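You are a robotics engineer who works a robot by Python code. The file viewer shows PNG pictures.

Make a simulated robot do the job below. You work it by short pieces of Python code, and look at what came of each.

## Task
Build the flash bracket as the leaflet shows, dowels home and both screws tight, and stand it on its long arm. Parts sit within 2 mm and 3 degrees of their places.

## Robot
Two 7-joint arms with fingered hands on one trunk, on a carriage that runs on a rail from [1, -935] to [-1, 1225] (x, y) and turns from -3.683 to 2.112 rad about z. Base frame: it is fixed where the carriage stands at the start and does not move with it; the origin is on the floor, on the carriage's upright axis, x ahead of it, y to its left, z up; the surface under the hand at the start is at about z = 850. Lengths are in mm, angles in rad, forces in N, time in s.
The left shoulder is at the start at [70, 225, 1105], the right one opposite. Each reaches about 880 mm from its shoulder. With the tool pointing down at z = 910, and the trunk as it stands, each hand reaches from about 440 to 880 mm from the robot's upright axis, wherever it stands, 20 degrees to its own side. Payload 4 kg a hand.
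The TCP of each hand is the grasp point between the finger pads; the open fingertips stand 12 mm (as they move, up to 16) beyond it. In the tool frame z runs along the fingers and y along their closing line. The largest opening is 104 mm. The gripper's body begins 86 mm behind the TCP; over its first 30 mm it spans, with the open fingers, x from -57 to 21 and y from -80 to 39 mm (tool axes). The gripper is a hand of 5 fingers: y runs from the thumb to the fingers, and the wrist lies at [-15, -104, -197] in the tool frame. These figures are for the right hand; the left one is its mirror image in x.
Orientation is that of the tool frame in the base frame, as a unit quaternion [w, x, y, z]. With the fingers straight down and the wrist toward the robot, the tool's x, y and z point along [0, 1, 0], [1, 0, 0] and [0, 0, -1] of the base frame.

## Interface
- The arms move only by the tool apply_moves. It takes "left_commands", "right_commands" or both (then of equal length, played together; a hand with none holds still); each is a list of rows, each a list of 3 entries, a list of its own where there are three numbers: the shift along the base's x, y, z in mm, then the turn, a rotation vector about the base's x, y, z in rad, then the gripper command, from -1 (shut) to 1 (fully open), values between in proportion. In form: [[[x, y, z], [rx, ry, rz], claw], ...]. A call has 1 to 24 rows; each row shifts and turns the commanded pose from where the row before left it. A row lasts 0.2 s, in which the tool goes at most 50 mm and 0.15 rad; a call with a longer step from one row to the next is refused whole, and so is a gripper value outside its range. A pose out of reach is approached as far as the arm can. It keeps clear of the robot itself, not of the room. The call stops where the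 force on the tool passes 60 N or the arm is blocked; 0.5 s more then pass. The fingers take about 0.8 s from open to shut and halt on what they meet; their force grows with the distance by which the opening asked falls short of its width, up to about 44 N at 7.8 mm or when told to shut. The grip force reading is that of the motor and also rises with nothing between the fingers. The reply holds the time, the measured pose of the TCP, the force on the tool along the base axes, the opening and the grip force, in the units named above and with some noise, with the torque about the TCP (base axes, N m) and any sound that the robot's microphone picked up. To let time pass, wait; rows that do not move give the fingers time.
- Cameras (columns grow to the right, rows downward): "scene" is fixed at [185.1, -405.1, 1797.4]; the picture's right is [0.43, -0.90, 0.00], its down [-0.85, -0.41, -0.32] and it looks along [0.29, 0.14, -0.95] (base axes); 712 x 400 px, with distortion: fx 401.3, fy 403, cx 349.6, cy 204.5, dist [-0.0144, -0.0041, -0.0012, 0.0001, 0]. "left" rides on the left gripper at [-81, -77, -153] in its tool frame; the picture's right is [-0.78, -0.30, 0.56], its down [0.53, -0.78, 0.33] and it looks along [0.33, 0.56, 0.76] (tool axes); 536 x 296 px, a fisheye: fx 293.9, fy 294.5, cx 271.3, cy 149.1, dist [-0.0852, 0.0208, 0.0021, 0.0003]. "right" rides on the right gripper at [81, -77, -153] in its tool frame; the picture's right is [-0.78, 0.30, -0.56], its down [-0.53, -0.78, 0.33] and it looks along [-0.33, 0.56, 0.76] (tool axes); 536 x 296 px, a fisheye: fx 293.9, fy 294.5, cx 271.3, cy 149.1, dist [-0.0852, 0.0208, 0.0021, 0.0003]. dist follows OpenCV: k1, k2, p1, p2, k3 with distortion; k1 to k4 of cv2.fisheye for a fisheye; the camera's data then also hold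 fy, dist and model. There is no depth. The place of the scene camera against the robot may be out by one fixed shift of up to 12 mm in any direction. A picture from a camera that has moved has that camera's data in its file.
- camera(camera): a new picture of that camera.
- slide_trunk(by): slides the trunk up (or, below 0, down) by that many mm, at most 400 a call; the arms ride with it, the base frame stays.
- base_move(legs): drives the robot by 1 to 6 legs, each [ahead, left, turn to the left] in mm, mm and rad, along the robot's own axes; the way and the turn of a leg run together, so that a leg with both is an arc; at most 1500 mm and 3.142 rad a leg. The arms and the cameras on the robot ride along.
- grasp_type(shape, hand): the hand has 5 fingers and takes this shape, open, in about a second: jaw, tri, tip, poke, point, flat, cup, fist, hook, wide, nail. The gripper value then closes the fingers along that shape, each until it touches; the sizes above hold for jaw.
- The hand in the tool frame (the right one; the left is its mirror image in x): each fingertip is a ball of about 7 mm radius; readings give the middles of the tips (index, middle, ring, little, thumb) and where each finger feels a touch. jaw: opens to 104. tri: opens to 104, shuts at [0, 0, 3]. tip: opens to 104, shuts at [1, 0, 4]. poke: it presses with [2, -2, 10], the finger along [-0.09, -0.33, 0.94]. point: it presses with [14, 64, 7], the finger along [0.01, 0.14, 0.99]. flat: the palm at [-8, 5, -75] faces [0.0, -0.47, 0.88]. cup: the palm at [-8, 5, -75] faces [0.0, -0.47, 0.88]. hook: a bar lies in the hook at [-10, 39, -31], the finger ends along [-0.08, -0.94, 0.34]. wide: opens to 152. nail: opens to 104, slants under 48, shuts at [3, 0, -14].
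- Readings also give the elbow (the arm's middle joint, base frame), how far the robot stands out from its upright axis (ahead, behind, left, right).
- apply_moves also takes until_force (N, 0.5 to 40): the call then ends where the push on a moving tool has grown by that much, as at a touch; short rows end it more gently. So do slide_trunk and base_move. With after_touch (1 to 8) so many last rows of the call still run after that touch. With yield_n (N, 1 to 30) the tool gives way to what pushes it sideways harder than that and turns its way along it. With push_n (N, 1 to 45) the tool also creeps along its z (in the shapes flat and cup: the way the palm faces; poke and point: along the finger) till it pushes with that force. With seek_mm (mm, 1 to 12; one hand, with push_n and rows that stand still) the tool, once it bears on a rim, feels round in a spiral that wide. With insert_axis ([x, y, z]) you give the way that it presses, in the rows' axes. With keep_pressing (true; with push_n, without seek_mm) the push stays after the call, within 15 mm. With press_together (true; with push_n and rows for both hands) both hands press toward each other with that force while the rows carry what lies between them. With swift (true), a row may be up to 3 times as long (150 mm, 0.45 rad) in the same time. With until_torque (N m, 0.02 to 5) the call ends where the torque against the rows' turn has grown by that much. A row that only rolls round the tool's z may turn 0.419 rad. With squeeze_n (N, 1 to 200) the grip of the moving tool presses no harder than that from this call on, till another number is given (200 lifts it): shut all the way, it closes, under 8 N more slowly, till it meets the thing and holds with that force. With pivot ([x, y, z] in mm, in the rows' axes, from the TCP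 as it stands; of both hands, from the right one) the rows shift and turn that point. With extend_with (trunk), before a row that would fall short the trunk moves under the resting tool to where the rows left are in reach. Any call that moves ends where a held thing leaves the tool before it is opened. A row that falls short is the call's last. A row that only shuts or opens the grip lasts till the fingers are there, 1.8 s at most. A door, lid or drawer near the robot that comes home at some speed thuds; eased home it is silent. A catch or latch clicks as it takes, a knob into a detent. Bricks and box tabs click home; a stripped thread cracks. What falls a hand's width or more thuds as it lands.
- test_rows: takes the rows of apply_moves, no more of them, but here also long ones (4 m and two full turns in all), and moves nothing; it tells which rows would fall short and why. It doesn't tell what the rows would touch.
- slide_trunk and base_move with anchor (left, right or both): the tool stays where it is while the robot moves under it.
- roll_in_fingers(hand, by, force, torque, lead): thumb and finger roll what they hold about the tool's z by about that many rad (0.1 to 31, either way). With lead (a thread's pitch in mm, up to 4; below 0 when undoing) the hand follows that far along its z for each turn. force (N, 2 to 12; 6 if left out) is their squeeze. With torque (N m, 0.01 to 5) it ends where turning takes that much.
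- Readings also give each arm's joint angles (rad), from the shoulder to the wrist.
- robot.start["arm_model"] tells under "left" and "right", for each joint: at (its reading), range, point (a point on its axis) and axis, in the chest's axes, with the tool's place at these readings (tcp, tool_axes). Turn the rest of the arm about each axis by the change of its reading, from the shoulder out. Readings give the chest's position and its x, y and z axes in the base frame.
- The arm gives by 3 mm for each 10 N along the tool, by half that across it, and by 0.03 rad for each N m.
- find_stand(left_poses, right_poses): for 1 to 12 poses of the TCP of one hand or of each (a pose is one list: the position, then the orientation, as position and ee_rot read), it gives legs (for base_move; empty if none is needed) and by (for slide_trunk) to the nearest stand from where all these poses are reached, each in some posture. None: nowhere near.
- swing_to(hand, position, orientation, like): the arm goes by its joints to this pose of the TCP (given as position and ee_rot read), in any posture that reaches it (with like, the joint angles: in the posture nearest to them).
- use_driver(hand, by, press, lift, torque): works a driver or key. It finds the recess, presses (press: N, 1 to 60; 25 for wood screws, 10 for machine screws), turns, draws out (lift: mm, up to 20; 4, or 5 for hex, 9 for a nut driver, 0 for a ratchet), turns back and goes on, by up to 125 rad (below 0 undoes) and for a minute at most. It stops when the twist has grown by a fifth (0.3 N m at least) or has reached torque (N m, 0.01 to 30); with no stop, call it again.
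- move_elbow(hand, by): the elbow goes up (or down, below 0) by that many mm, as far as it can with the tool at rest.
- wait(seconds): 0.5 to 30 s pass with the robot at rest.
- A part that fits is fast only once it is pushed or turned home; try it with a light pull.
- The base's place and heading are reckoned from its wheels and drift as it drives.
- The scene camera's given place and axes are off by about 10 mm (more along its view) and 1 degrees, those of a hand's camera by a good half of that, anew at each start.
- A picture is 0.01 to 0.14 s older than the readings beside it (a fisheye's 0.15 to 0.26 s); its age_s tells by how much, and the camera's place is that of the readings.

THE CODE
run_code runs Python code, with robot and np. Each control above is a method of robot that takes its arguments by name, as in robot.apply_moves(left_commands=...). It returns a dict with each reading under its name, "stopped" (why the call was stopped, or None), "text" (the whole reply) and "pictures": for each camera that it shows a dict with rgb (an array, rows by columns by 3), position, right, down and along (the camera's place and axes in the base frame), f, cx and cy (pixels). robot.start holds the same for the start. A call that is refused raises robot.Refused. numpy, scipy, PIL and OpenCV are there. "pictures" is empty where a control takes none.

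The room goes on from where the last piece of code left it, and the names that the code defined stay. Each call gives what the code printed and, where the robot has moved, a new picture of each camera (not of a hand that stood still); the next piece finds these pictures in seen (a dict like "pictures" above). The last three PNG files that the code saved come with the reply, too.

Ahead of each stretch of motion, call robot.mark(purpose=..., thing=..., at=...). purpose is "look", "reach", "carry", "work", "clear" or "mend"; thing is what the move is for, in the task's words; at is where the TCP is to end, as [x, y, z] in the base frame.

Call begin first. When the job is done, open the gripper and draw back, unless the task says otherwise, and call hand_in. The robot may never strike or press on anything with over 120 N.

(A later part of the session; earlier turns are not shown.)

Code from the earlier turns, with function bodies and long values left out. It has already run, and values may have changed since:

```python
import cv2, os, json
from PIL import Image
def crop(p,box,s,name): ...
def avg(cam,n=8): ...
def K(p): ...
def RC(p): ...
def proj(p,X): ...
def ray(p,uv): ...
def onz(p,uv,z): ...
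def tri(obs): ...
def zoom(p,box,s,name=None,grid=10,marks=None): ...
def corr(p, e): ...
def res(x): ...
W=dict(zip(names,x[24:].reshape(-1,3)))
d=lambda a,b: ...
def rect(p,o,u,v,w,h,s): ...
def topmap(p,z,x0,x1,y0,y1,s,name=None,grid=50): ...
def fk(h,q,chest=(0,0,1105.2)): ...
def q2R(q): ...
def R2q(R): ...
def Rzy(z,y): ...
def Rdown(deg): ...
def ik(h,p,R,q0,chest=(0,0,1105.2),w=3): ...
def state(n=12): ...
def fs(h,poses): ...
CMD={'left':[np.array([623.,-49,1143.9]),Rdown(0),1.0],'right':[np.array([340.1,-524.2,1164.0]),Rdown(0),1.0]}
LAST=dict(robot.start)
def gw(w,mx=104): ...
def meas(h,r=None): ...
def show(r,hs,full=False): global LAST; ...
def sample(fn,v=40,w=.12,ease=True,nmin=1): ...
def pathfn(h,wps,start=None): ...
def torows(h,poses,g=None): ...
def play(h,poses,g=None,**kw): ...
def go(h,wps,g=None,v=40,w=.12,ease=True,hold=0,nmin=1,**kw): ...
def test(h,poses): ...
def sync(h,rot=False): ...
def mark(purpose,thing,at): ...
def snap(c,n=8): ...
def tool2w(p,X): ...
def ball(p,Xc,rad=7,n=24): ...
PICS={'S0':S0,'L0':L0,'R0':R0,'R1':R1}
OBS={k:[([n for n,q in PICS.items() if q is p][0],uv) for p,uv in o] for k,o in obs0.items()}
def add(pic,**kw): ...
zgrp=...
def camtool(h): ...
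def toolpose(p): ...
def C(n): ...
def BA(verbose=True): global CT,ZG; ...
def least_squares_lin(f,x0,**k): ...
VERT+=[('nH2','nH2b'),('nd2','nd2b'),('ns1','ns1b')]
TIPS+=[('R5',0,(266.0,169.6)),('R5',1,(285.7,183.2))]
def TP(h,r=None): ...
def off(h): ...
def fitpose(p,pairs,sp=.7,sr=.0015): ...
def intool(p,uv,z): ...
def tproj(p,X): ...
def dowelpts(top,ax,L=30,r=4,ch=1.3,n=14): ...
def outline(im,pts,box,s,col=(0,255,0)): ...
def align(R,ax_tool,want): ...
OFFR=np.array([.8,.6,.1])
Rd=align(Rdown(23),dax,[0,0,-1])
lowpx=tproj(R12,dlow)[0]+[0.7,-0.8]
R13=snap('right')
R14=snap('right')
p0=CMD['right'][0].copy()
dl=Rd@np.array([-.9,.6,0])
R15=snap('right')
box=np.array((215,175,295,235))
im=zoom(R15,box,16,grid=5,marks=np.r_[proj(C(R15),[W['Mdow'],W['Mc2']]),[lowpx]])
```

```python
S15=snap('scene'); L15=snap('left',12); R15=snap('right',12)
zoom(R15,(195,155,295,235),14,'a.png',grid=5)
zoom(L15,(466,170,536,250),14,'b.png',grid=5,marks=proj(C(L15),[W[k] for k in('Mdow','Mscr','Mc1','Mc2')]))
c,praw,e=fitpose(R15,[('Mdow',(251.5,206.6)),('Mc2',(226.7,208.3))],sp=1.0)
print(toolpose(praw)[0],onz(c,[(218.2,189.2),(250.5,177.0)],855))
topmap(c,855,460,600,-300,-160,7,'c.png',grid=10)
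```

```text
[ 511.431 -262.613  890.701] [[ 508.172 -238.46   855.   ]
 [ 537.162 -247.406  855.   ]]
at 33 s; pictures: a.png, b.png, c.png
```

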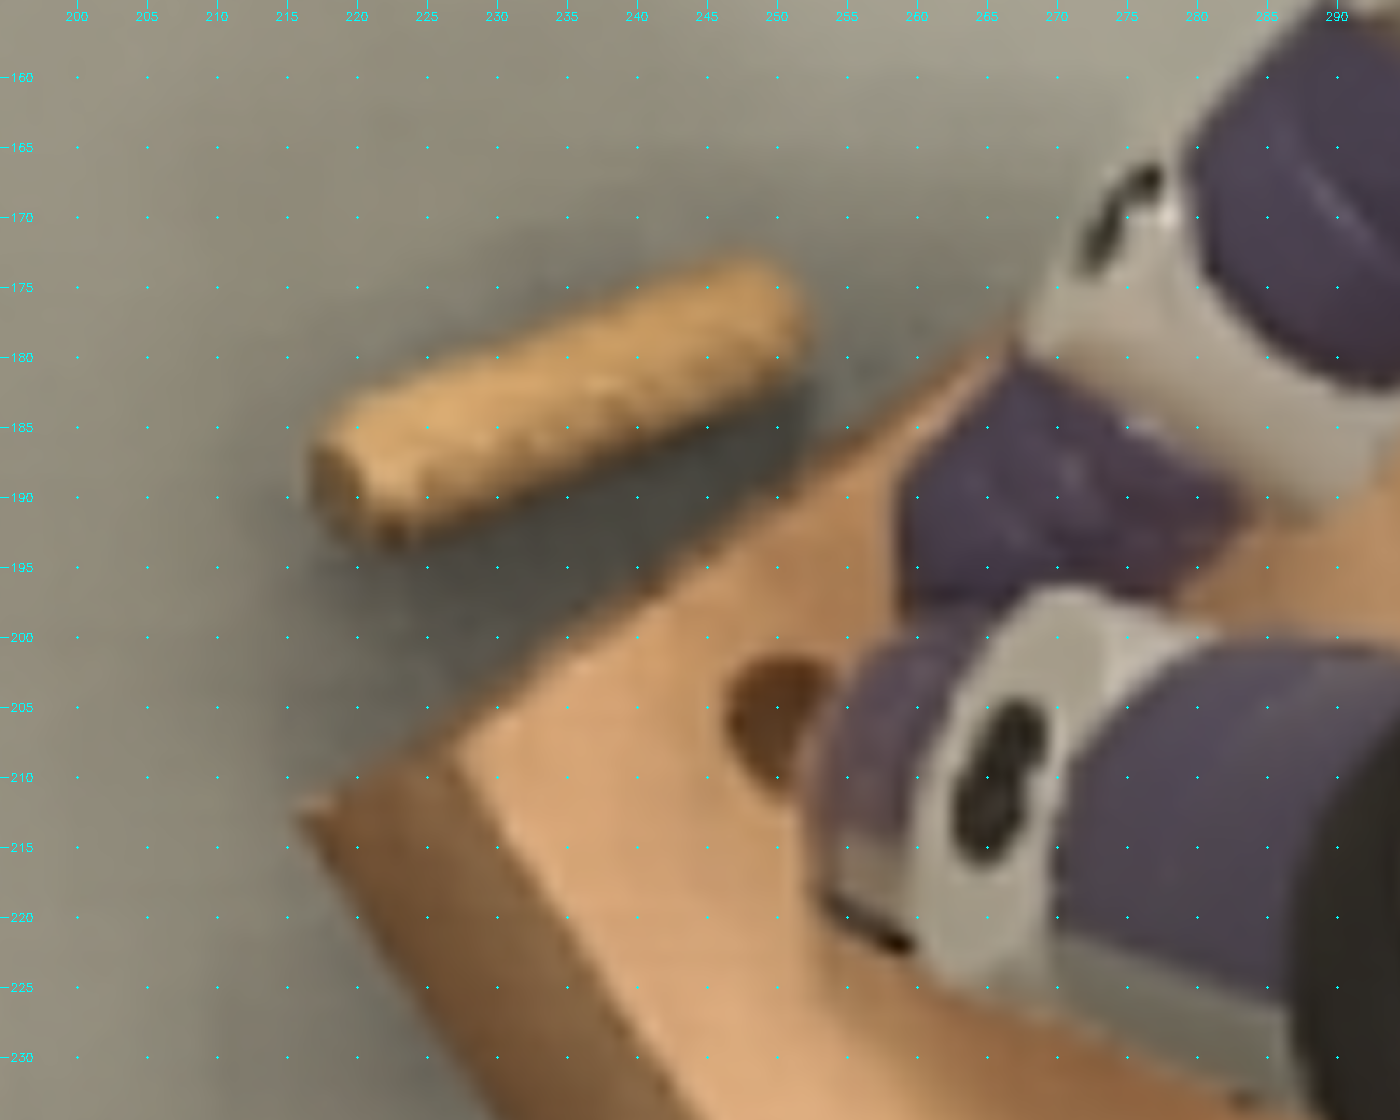

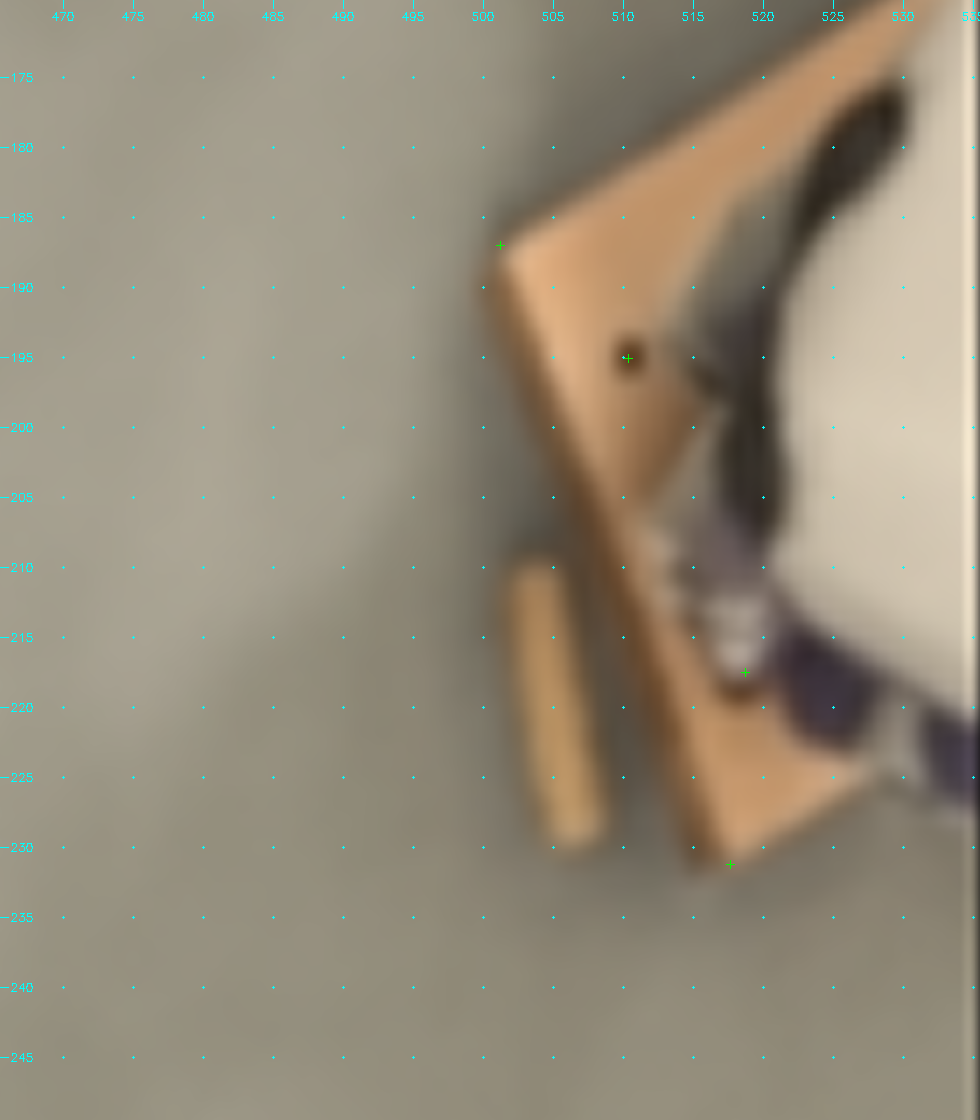

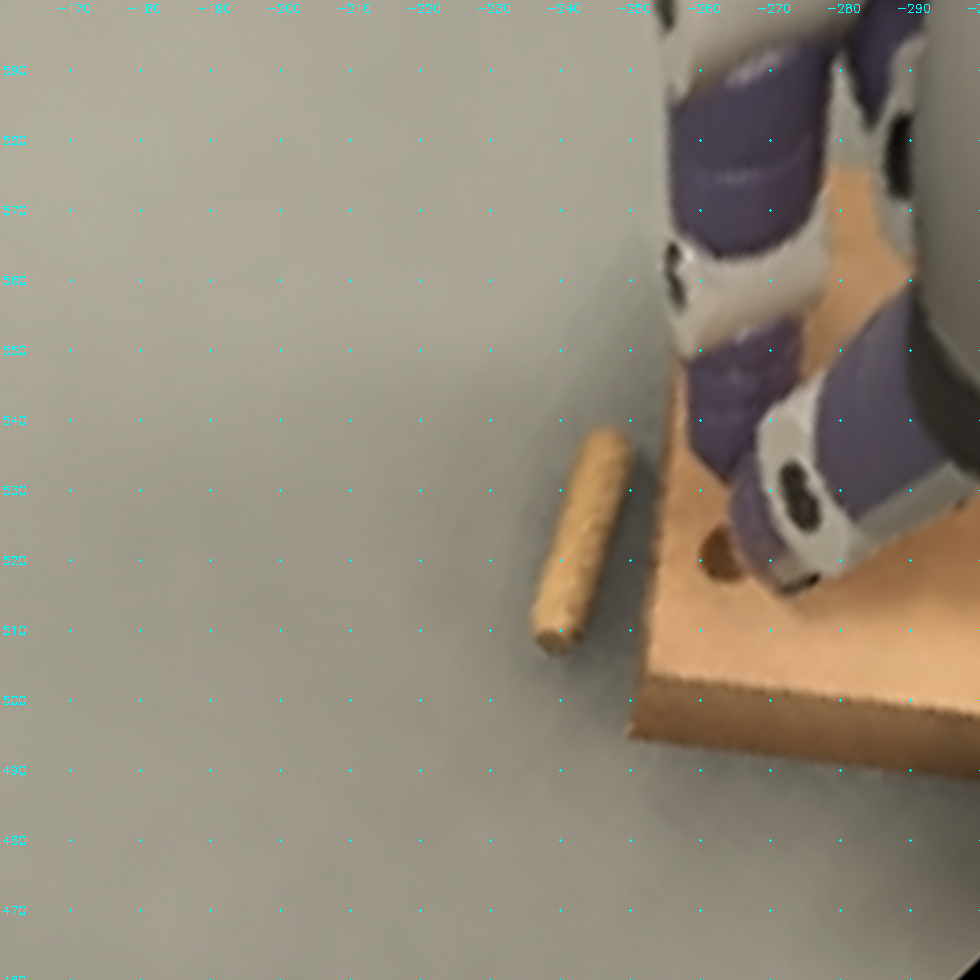

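```python
CMD['right'][0]=toolpose(praw)[0]-OFFR; CMD['right'][1]=toolpose(praw)[1]
# estimate the commanded rotation after the stop (measured one)
CMD['right'][1]=meas('right')[1]
p0=CMD['right'][0].copy(); tgt=np.array([398.,-352,890])
wps=[(p0+[-12,-8,18],None),(p0*.4+tgt*.6+[0,0,22],Rdown(27)),(tgt,Rdown(29))]
test('right',sample(pathfn('right',wps)))
mark('clear','dowel',tgt)
r=go('right',wps,v=35)
R16=snap('right'); S16=snap('scene'); PICS['R16']=R16
zoom(R16,(220,10,360,110),10,'a.png',marks=proj(C('R16'),[W[k] for k in('Mdow','Mscr','Mc1','Mc2','Mc2b','MK1','MK2')]))
zoom(S16,(212,120,242,146),30,'b.png',grid=5)
```

```text
every row is in reach
right fingertips at the last pose, as now bent (base frame): [[404.0, -348.0, 886.0], [400.0, -361.0, 937.0], [405.0, -377.0, 945.0], [410.0, -388.0, 952.0], [394.0, -355.0, 886.0]]
t 34.7 stopped: None ["right joints allow a turn about the tool's z of: [1.396, -3.316]"]
  right [ 399.5 -351.9  889.6] d [ 1.5  0.1 -0.4] drot [ 0.16  0.04 -0.18] F [0.0, 0.1, -0.5] T [0.02, 0.02, 0.01] w 0.0 gf 4.6
    q [-0.29, 1.101, 0.513, 2.286, 1.351, -1.349, -0.023] elb [47.0, -531.6, 958.3] {'right_fingertips': [[0.9, 6.3, 3.8], [-9.2, -2.7, -56.5], [-25.5, -4.8, -63.3], [-36.8, -6.5, -69.2], [0.3, -4.8, 3.1]]}
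at 35 s; pictures: scene, right, a.png, b.png
```

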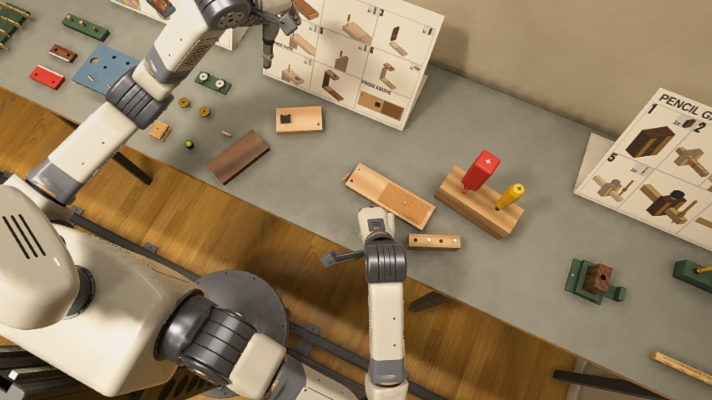

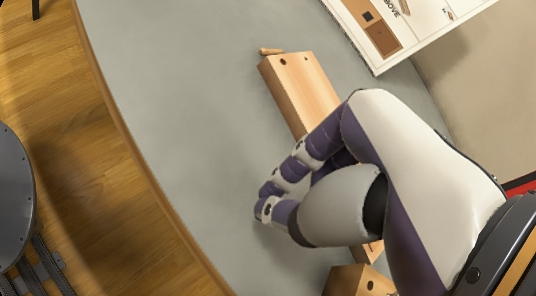

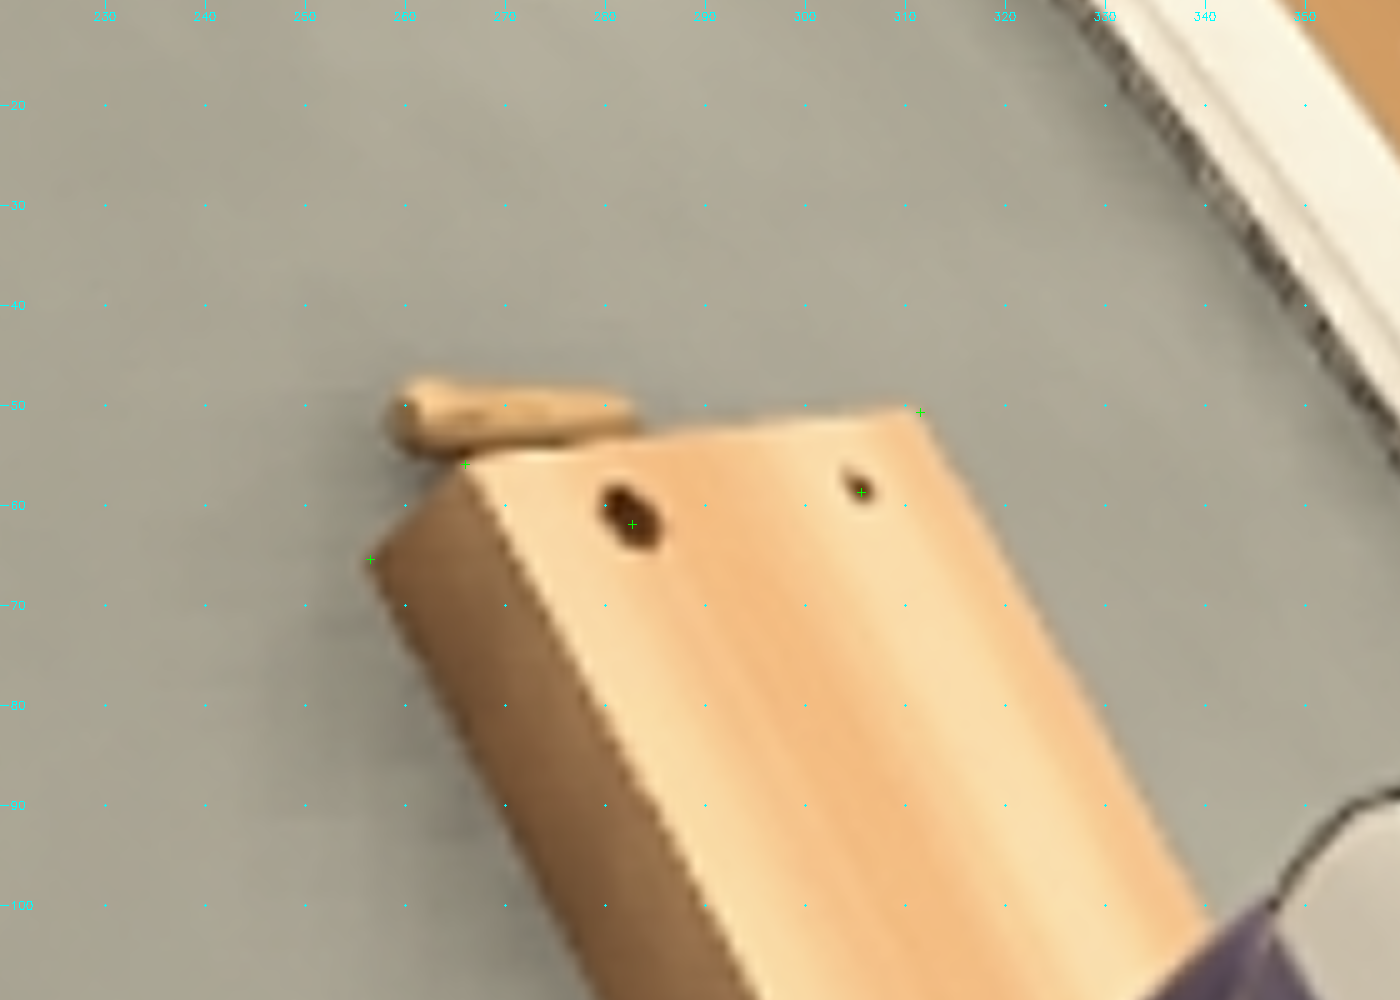

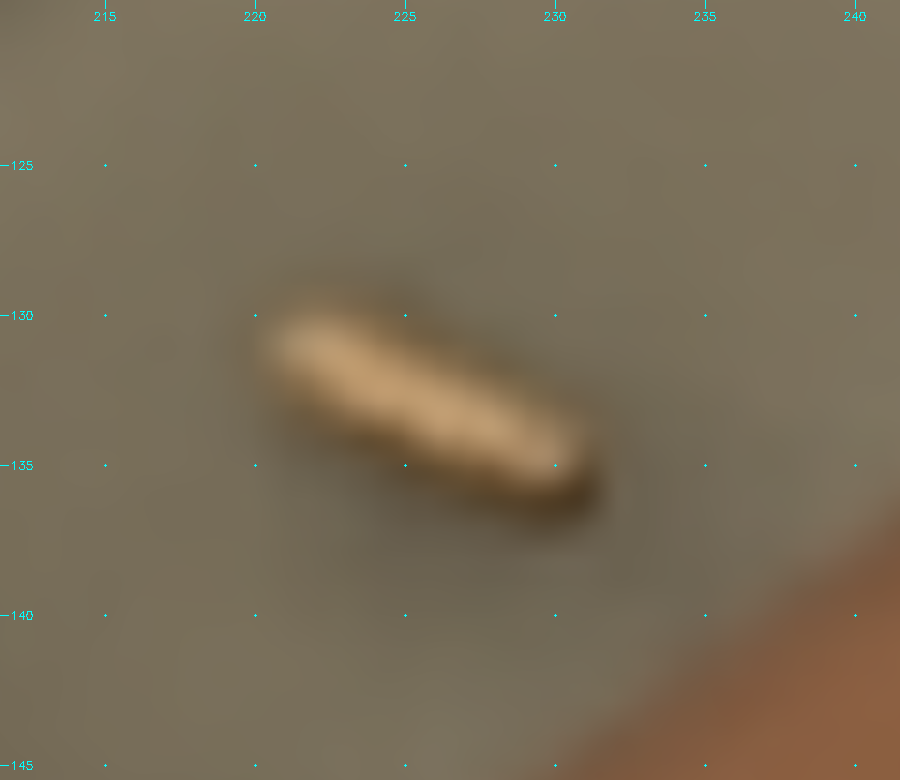

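```python
add('R16',Mdow=(282.6,61.2),Mscr=(305.5,58.1),Mc1=(311.4,50.0),Mc2=(265.8,55.3),Mc2b=(255.8,65.3))
PICS['L15']=L15; add('L15',Mscr=(510.4,195.0),Mc1=(501.3,187.2),Mc2=(517.6,231.4),Shole=(407.7,211.6))
del OBS['Shole'][-1]
BA(['Mdow','Mscr','Mc1','Mc2'])
dA=onz(C(S16),[(220.7,130.7),(230.7,135.5)],855); print(dA,np.linalg.norm(dA[0]-dA[1]))
al=np.radians(38)
def Rtilt(dvec,al):
    dvec=np.array([dvec[0],dvec[1],0.]);dvec/=np.linalg.norm(dvec)
    return Rzy(dvec*np.sin(al)+np.array([0,0,-np.cos(al)]),np.cross(dvec,[0,0,1.]))
Rp=Rtilt(dA[0]-dA[1],al); print(Rp)
Ri=Rzy([0,-np.cos(al),-np.sin(al)],[1,0,0])
pk=dA[1]+(dA[0]-dA[1])*.33
wps=[((605,10,975),Rp),(pk+[0,-8,40],Rp),(pk+[0,0,4],Rp),(pk+[0,0,60],Rp),((510,-200,960),Ri),((513,-261,893),Ri)]
def iktrace(h,wps,q0=None,start=None):
    q=np.array(LAST[h+'_joint angles']) if q0 is None else q0
    st_=start or tuple(CMD[h][:2])
    for p,R in wps:
        for a,b in sample(pathfn(h,[(p,R)],start=st_),v=30,w=.15,ease=False): q,e=ik(h,a,b,q,w=1.0)
        pts=fk(h,q)[2]; print(np.round(p,0),'q',q.round(2),'err',round(e,1),'elb',pts[3].round(0),'wr',pts[5].round(0)); st_=(np.array(p,float),R)
    return q
iktrace('left',wps)
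def testw(h,wps):
    print(robot.test_rows(**{h+'_commands':torows(h,[(np.array(p,float),R) for p,R in wps])})['text'])
testw('left',wps)
```

```text
cost 69.21112081445175 {'scene': [0.2775, 5.9085, -10.9985, -0.0171, 0.0072, 0.001], 'left': [6.3837, 4.2142, 0.8376, -0.0034, 0.0061, 0.0005], 'right': [0.7842, 3.0532, 4.5898, 0.0017, -0.0007, -0.0068]} {'L': 867.5, 'T': 850.6, 'H': 888.7, 'B': 919.2, 'd': 901.4, 's': 898.0, 'K': 867.5}
tips [('R0', [0.1, 0.6]), ('R0', [-0.4, -0.5]), ('R0', [-0.7, 0.1]), ('L0', [0.2, -0.1]), ('L0', [-0.1, -0.5]), ('L0', [-0.0, 0.5]), ('R1', [-0.6, 0.4]), ('R1', [1.4, 0.7]), ('R2', [-0.6, 0.3]), ('R5', [-1.0, -0.9]), ('R5', [1.4, -0.4])]
Mdow [ 512.8 -261.4  867.5] [0.9 0.4 1.1] [('S3', [-0.0, -0.0]), ('R4', [0.0, -0.0]), ('R16', [-0.0, 0.1])]
Mscr [ 548.5 -265.8  867.5] [1.  0.4 1.1] [('S3', [-0.0, -0.1]), ('R4', [0.1, -0.0]), ('R16', [0.0, 0.1]), ('L15', [-0.0, 0.2])]
Mc1 [ 567.3 -258.8  867.5] [1.  0.5 1.1] [('S3', [-0.2, -0.1]), ('R4', [0.0, 0.0]), ('R16', [-0.1, 0.1]), ('L15', [-0.0, -0.1])]
Mc2 [ 496.9 -250.5  867.5] [0.9 0.4 1.1] [('S3', [0.1, -0.1]), ('R4', [-0.2, 0.1]), ('R16', [-0.0, 0.1]), ('L15', [0.1, -0.1])]
[[494.909 111.68  855.   ]
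 [494.146  80.597 855.   ]] 31.092623993168008
[[ 0.019  1.     0.015]
 [ 0.788 -0.025  0.615]
 [ 0.616 -0.    -0.788]]
[605  10 975] q [ 1.53  0.01 -1.41  1.37  0.61 -2.01  0.82] err 0.0 elb [ 410.  208. 1093.] wr [ 498.  -97. 1140.]
[494.  83. 895.] q [ 1.62  0.25 -1.76  1.94  0.89 -2.01  1.34] err 0.0 elb [ 404.  291. 1118.] wr [ 387.  -24. 1060.]
[494.  91. 859.] q [ 1.57  0.26 -1.82  1.94  0.83 -1.97  1.37] err 0.0 elb [ 403.  295. 1099.] wr [ 387.  -16. 1024.]
[494.  91. 915.] q [ 1.67  0.28 -1.75  1.97  0.94 -2.01  1.33] err 0.0 elb [ 401.  300. 1134.] wr [ 387.  -16. 1080.]
[ 510 -200  960] q [ 1.18  0.2  -1.29  1.86  0.51 -1.09  1.97] err 0.0 elb [384. 273. 984.] wr [ 406.  -35. 1070.]
[ 513 -261  893] q [ 1.09  0.04 -1.37  1.65  0.34 -0.98  2.01] err 0.0 elb [373. 218. 950.] wr [ 409.  -96. 1003.]
every row is in reach
left fingertips at the last pose, as now bent (base frame): [[571.0, -267.0, 895.0], [572.0, -257.0, 881.0], [573.0, -244.0, 871.0], [570.0, -220.0, 870.0], [454.0, -263.0, 891.0]]
at 35 s; pictures: scene
```

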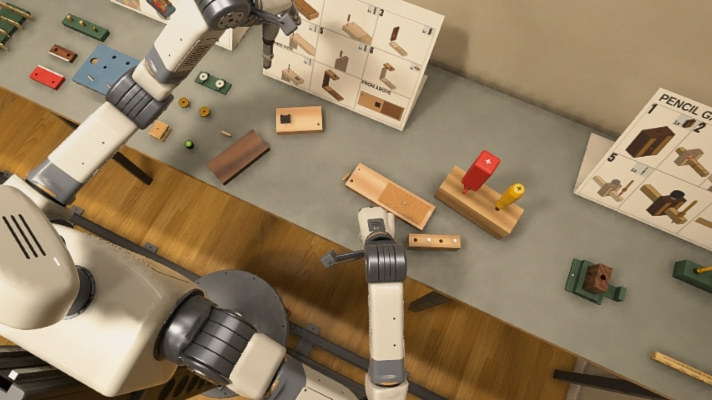

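```python
mark('mend','dropped dowel',pk+[0,0,4])
r=robot.grasp_type(shape='tip',hand='left'); show(r,['left'])
r=go('left',[((600,15,965),Rp)],g=gw(24))
L17=snap('left',16); PICS['L17']=L17
zt=ZG['L']
Uc=onz(C(S16),[(252,128.5),(268.8,146.4),(222.2,182.5),(205.5,164)],zt); print(Uc)
px=proj(C('L17'),np.r_[Uc,Uc-[0,0,16]]); print(px)
m=px[[0,1,4,5]].mean(0)
im=zoom(L17,(m[0]-60,m[1]-55,m[0]+60,m[1]+45),11,marks=px)
Image.fromarray((255*(im/255.)**.6).astype(np.uint8)).save('a.png')
```

```text
t 35.6 stopped: None []
  left [ 623.8  -49.2 1143. ] d [ 0.8 -0.2 -0.9] drot [0. 0. 0.] F [-0.1, 0.6, 1.0] T [0.02, 0.04, -0.01] w 97.3 gf 0.1
    q [1.546, -0.164, -0.634, 1.185, 0.433, -1.993, 0.723] elb [405.4, 158.9, 1108.3] {'left_fingertips': [[0.4, 58.0, 2.3], [8.9, -2.9, -43.5], [24.5, -7.5, -50.0], [37.6, -8.6, -56.5], [-0.5, -59.3, 2.4]]}
t 38.2 stopped: None ["left joints allow a turn about the tool's z of: [2.094, -0.873]"]
  left [600.3  13.7 963.8] d [ 0.3 -1.3 -1.2] drot [ 0.05 -0.14  0.07] F [0.1, -0.3, 0.1] T [0.0, -0.02, -0.03] w 20.9 gf 0.1
    q [1.676, 0.037, -1.628, 1.408, 0.855, -1.897, 0.986] elb [409.5, 217.3, 1137.8] {'left_fingertips': [[0.1, 17.6, 4.1], [8.8, -4.6, -47.0], [25.1, -6.3, -54.5], [35.5, -8.4, -62.8], [-0.3, -19.5, 3.0]]}
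[[531.485  34.23  867.477]
 [505.355 -30.295 867.477]
 [368.364  26.953 867.477]
 [393.187  91.064 867.477]]
[[394.107 261.322]
 [465.274 255.594]
 [460.253 414.645]
 [403.933 396.273]
 [406.722 255.268]
 [475.457 247.529]
 [470.949 403.138]
 [415.248 387.865]]
at 38 s; pictures: scene, left, a.png
```

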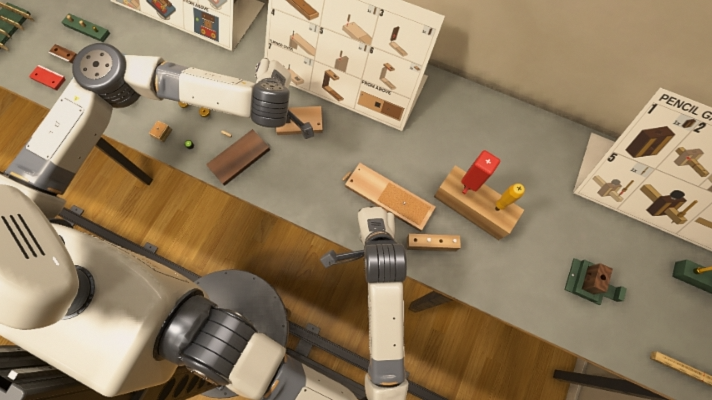

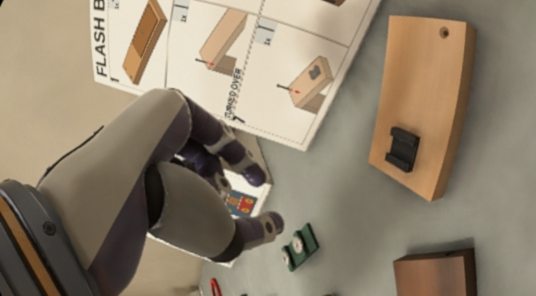

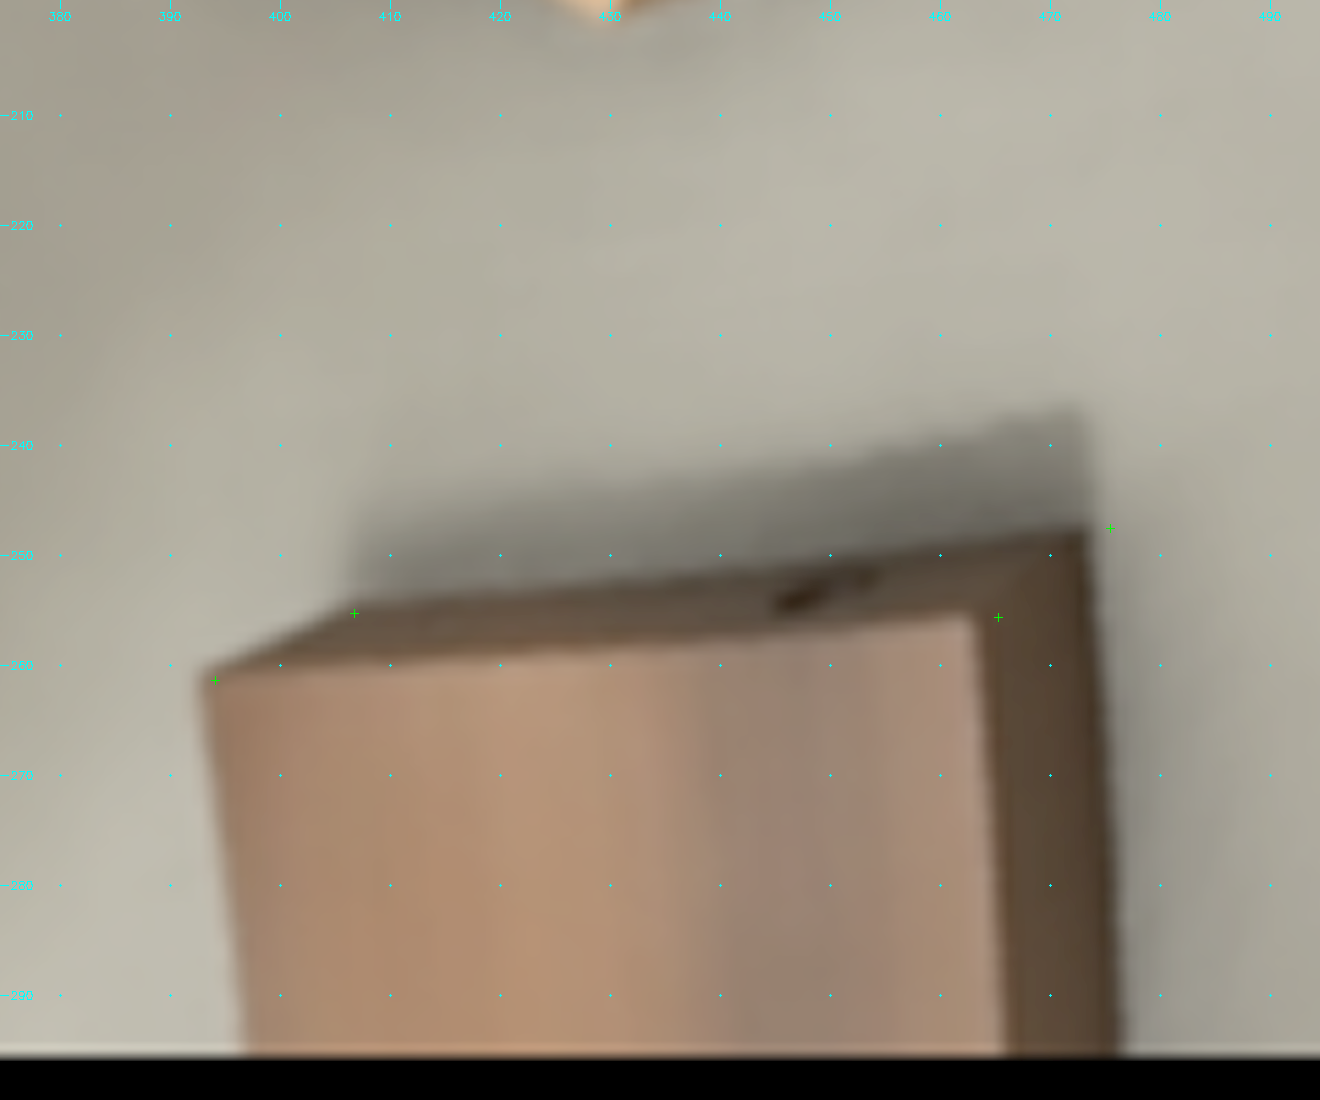

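```python
zoom(L17,(355,0,495,215),6,'a.png',marks=proj(C('L17'),[W[k] for k in('Sc1','Sc2','Sc3','Sc4','Shole','Sc3b')]))
c=C('L17'); P,R=toolpose(L17); T=P+np.array(L17['tips'])[[0,4]]@R.T
zoom(L17,(220,150,310,250),11,'b.png',marks=np.r_[ball(c,T[0]),ball(c,T[1],7.5)]); print(proj(c,T))
a=L17['rgb'][235:275,385:480].astype(float); a=np.clip((a-10)*3,0,255).astype(np.uint8)
Image.fromarray(np.vstack([cv2.resize(a,(1330,560),interpolation=cv2.INTER_CUBIC),cv2.resize(np.rot90(L17['rgb'][0:160,85:390],0),(1330,698),interpolation=cv2.INTER_CUBIC)])).save('c.png')
```

```text
[[254.848 175.993]
 [270.695 224.126]]
at 38 s; pictures: a.png, b.png, c.png
```

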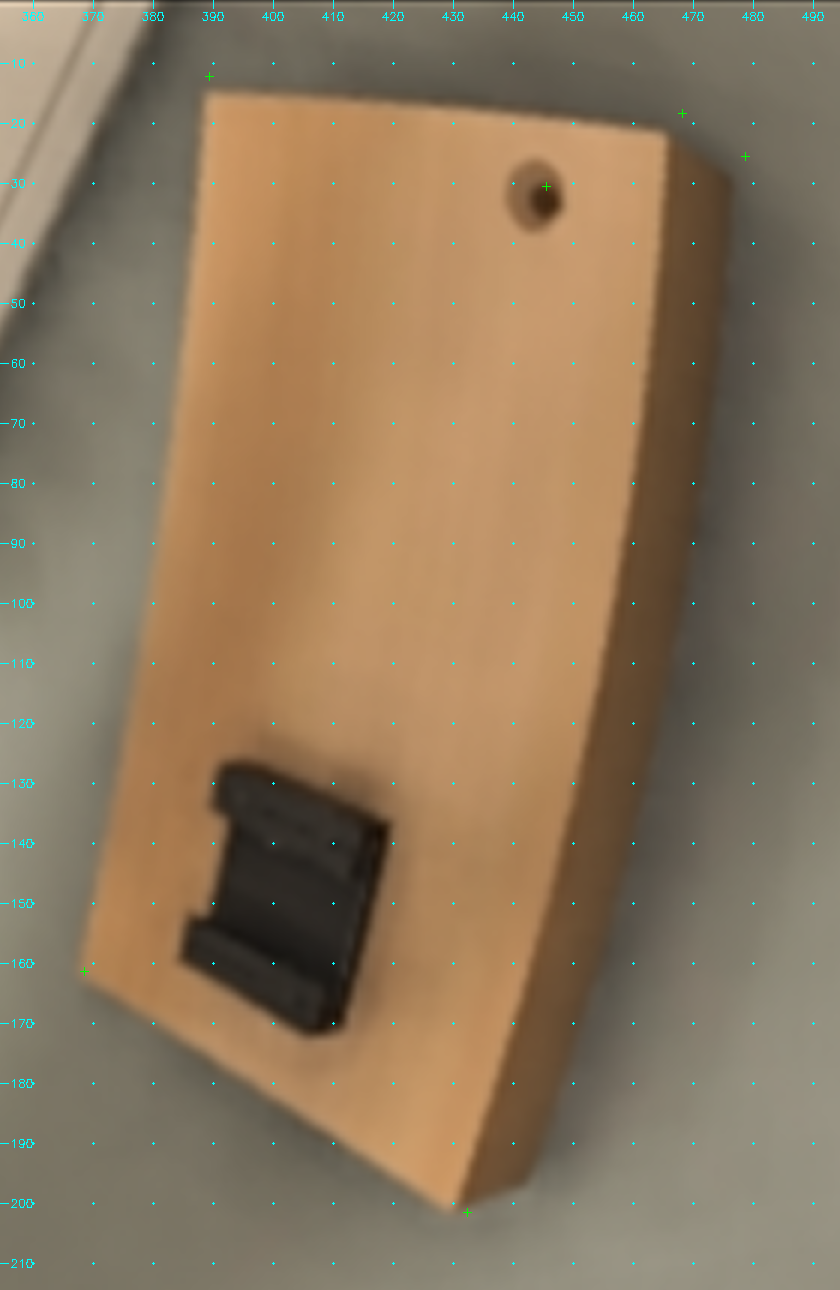

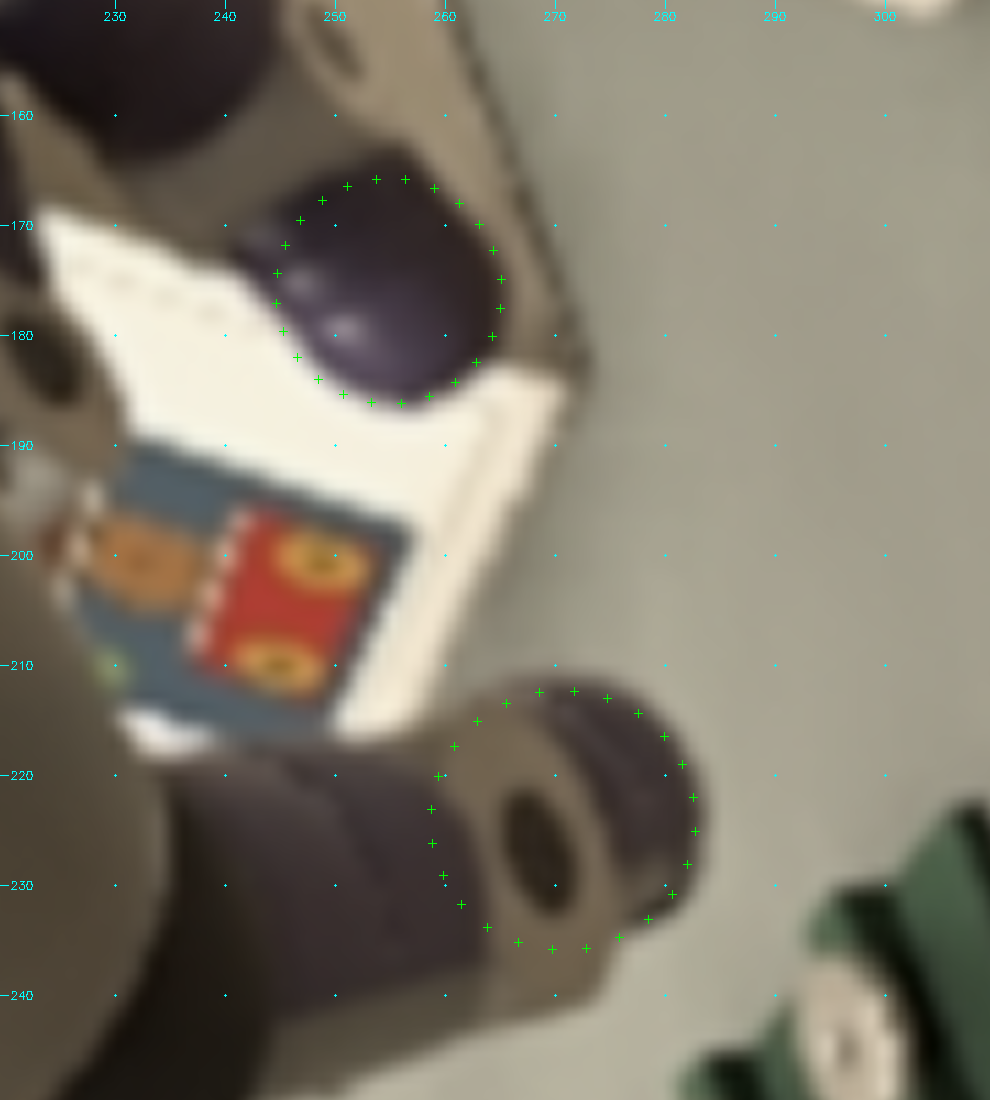

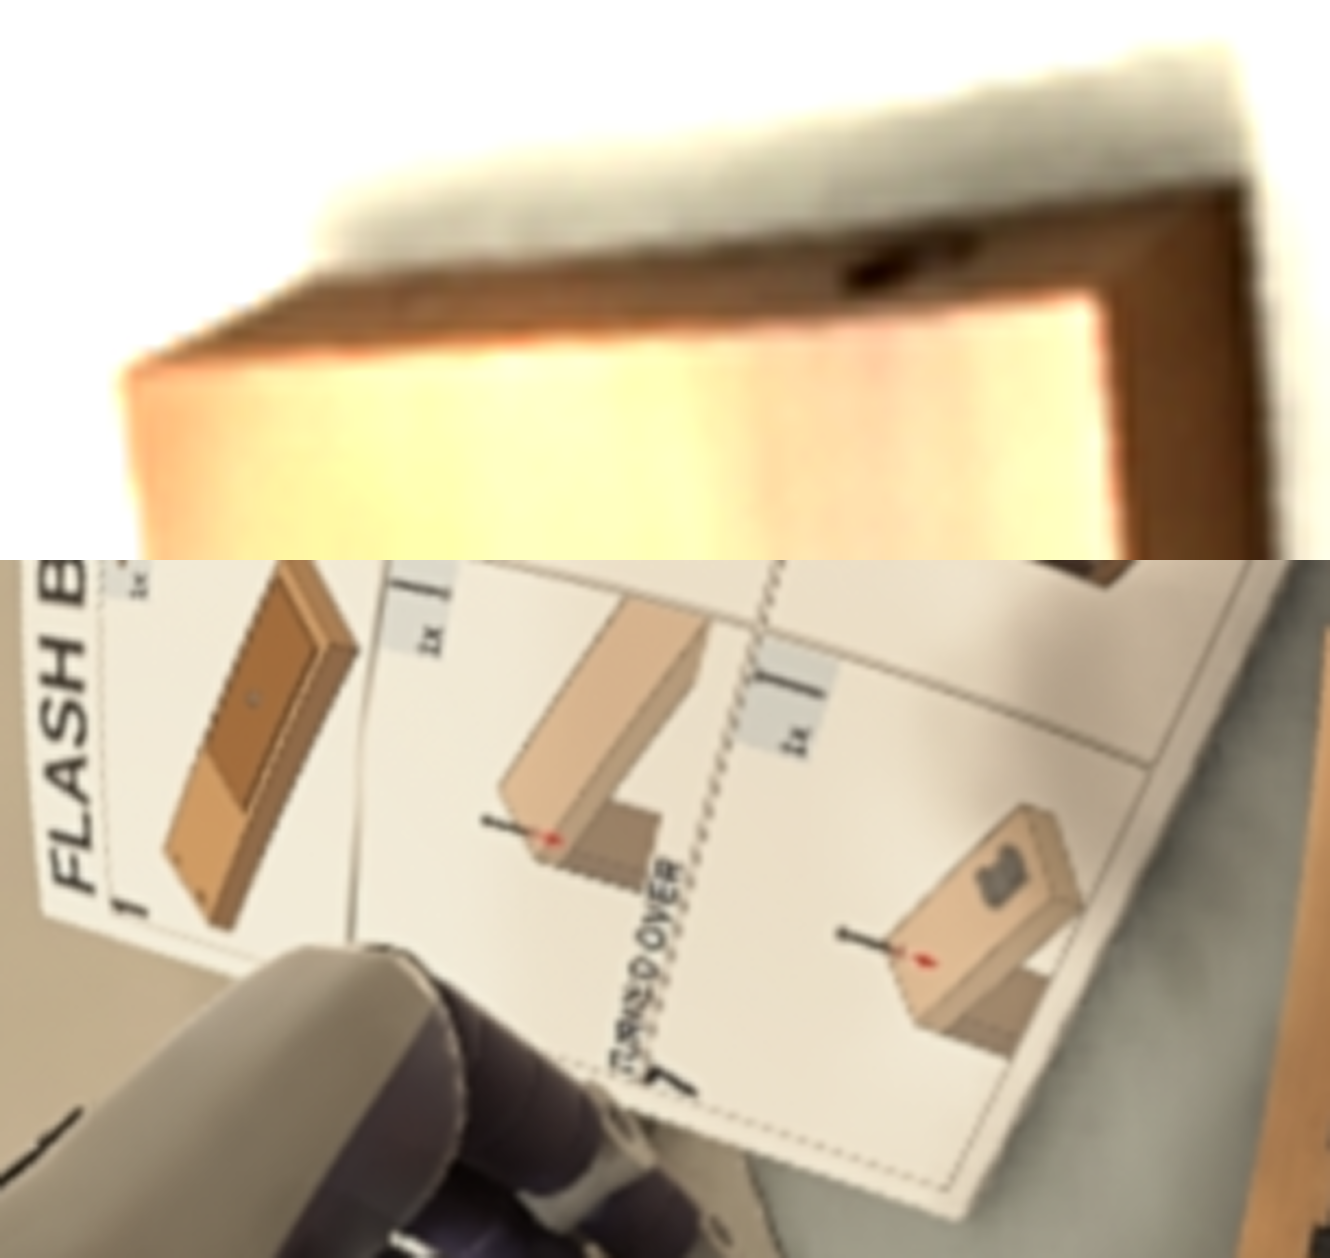

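```python
add('L17',Sc1=(367.6,162.3),Sc2=(388.7,14.7),Sc3=(465.8,21.3),Sc4=(430.1,201.8),Shole=(443.6,32.0),Sc3b=(476.9,28.6),Uc1=(392.5,260.3),Uc2=(462.9,255.3),Uc2b=(473.7,247.1),Uc1b=(405.5,254.5))
add('S0',Uc1=(252,128.5),Uc3=(222.2,182.5),Uc4=(205.5,164),Uc3b=(223.9,185.3))
zgrp['L']+=['Uc1','Uc3','Uc4'];zgrp['T']+=['Uc1b','Uc3b'];VERT+=[('Uc1','Uc1b'),('Uc3','Uc3b')]
TIPS+=[('L17',0,(255.4,176.7)),('L17',4,(271.6,223.3))]
BA(['Mdow','Mscr','Sc1','Sc2','Sc3','Sc4','Shole','Uc1','Uc2','Uc3','Uc4'])
print(d('Sc1','Sc2'),d('Sc2','Sc3'),d('Sc3','Sc4'),d('Sc4','Sc1'),'|',d('Uc1','Uc2'),d('Uc2','Uc3'),d('Uc3','Uc4'),d('Uc4','Uc1'))
dA=onz(C(S16),[(220.7,130.7),(230.7,135.5)],ZG['T']+4); print(dA)
pk=dA[1]+(dA[0]-dA[1])*.33
tgt=pk+[0,-2,22]
r=go('left',[((530,65,925),Rp),(tgt,Rp)],v=35)
L18=snap('left',12); PICS['L18']=L18
c=C('L18'); P,R=toolpose(L18); print(P-CMD['left'][0])
zoom(L18,(225,150,345,250),12,'a.png',marks=proj(c,[dA[0],dA[1],pk,W['Uc1']]))
```

```text
cost 79.66452465071642 {'scene': [1.2915, 6.2474, -11.7626, -0.0166, 0.0061, 0.0012], 'left': [7.5073, 3.7541, -0.6805, -0.003, 0.0016, 0.0016], 'right': [0.9349, 3.1562, 4.8651, 0.0022, -0.0016, -0.0068]} {'L': 866.7, 'T': 849.8, 'H': 888.1, 'B': 918.6, 'd': 900.9, 's': 897.5, 'K': 867.0}
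tips [('R0', [0.2, 0.5]), ('R0', [-0.3, -0.6]), ('R0', [-0.6, 0.1]), ('L0', [0.7, 0.2]), ('L0', [0.5, -0.2]), ('L0', [0.8, 0.7]), ('R1', [-0.5, 0.4]), ('R1', [1.3, 0.8]), ('R2', [-0.5, 0.3]), ('R5', [-1.0, -0.9]), ('R5', [1.5, -0.4]), ('L17', [-0.1, -0.8]), ('L17', [-0.7, 0.4])]
Mdow [ 513.2 -261.1  866.7] [0.7 0.4 0.8] [('S3', [-0.0, 0.0]), ('R4', [0.0, -0.1]), ('R16', [-0.1, 0.1])]
Mscr [ 549.  -265.5  866.7] [0.7 0.4 0.8] [('S3', [-0.0, -0.1]), ('R4', [0.1, 0.0]), ('R16', [-0.0, 0.1]), ('L15', [-0.1, 0.2])]
Sc1 [613.2   9.7 866.7] [0.8 0.8 0.7] [('S0', [0.0, 0.1]), ('L0', [-0.0, -0.0]), ('L17', [-0.0, 0.0])]
Sc2 [671.9 -96.3 866.6] [0.9 0.6 0.7] [('S0', [0.1, -0.0]), ('L0', [0.1, 0.4]), ('L17', [-0.2, -0.1])]
Sc3 [ 609.6 -130.7  866.7] [0.7 0.5 0.7] [('S0', [-0.1, -0.2]), ('L0', [-0.1, 0.1]), ('R0', [-0.3, -0.1]), ('R4', [-0.2, -0.2]), ('L17', [0.2, -0.2])]
Sc4 [551.5 -25.2 866.7] [0.6 0.7 0.8] [('S0', [0.2, -0.3]), ('L0', [0.0, -0.4]), ('R0', [-0.6, -0.2]), ('L17', [0.1, 0.1])]
Shole [ 620.1 -114.   866.7] [0.7 0.6 0.8] [('S0', [0.1, -0.2]), ('L0', [0.0, 0.1]), ('R4', [0.4, 0.2]), ('L17', [0.0, 0.2])]
Uc1 [532.8  35.5 866.6] [0.7 0.9 0.7] [('L17', [-0.0, 0.2]), ('S0', [0.1, -0.2])]
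Uc2 [506.  -29.4 866.7] [0.6 0.7 0.7] [('S0', [0.0, -0.0]), ('R0', [0.2, -0.0]), ('L17', [-0.0, 0.1])]
Uc3 [368.1  27.9 866.7] [0.9 1.2 0.8] [('S0', [-0.1, 0.2])]
Uc4 [393.5  92.2 866.7] [1.2 1.5 0.8] [('S0', [-0.0, 0.0])]
121.1 71.2 120.4 70.9 | 70.2 149.4 69.1 150.4
[[495.59  113.121 853.803]
 [494.818  81.937 853.803]]
t 39.9 stopped: None ["left joints allow a turn about the tool's z of: [3.491, -1.571]"]
  left [494.2  89.8 874.9] d [-0.9 -0.4 -0.9] drot [-0.06 -0.19 -0.03] F [0.5, -0.1, -0.8] T [-0.04, 0.02, -0.01] w 22.2 gf 0.1
    q [1.745, 0.229, -1.932, 1.951, 0.995, -1.861, 1.454] elb [402.2, 284.6, 1153.5] {'left_fingertips': [[-0.2, 19.1, 4.1], [8.8, -4.6, -47.0], [25.1, -6.3, -54.5], [35.5, -8.4, -62.8], [-0.3, -19.5, 3.0]]}
[-0.752  1.553 -1.252]
at 40 s; pictures: scene, left, a.png
```

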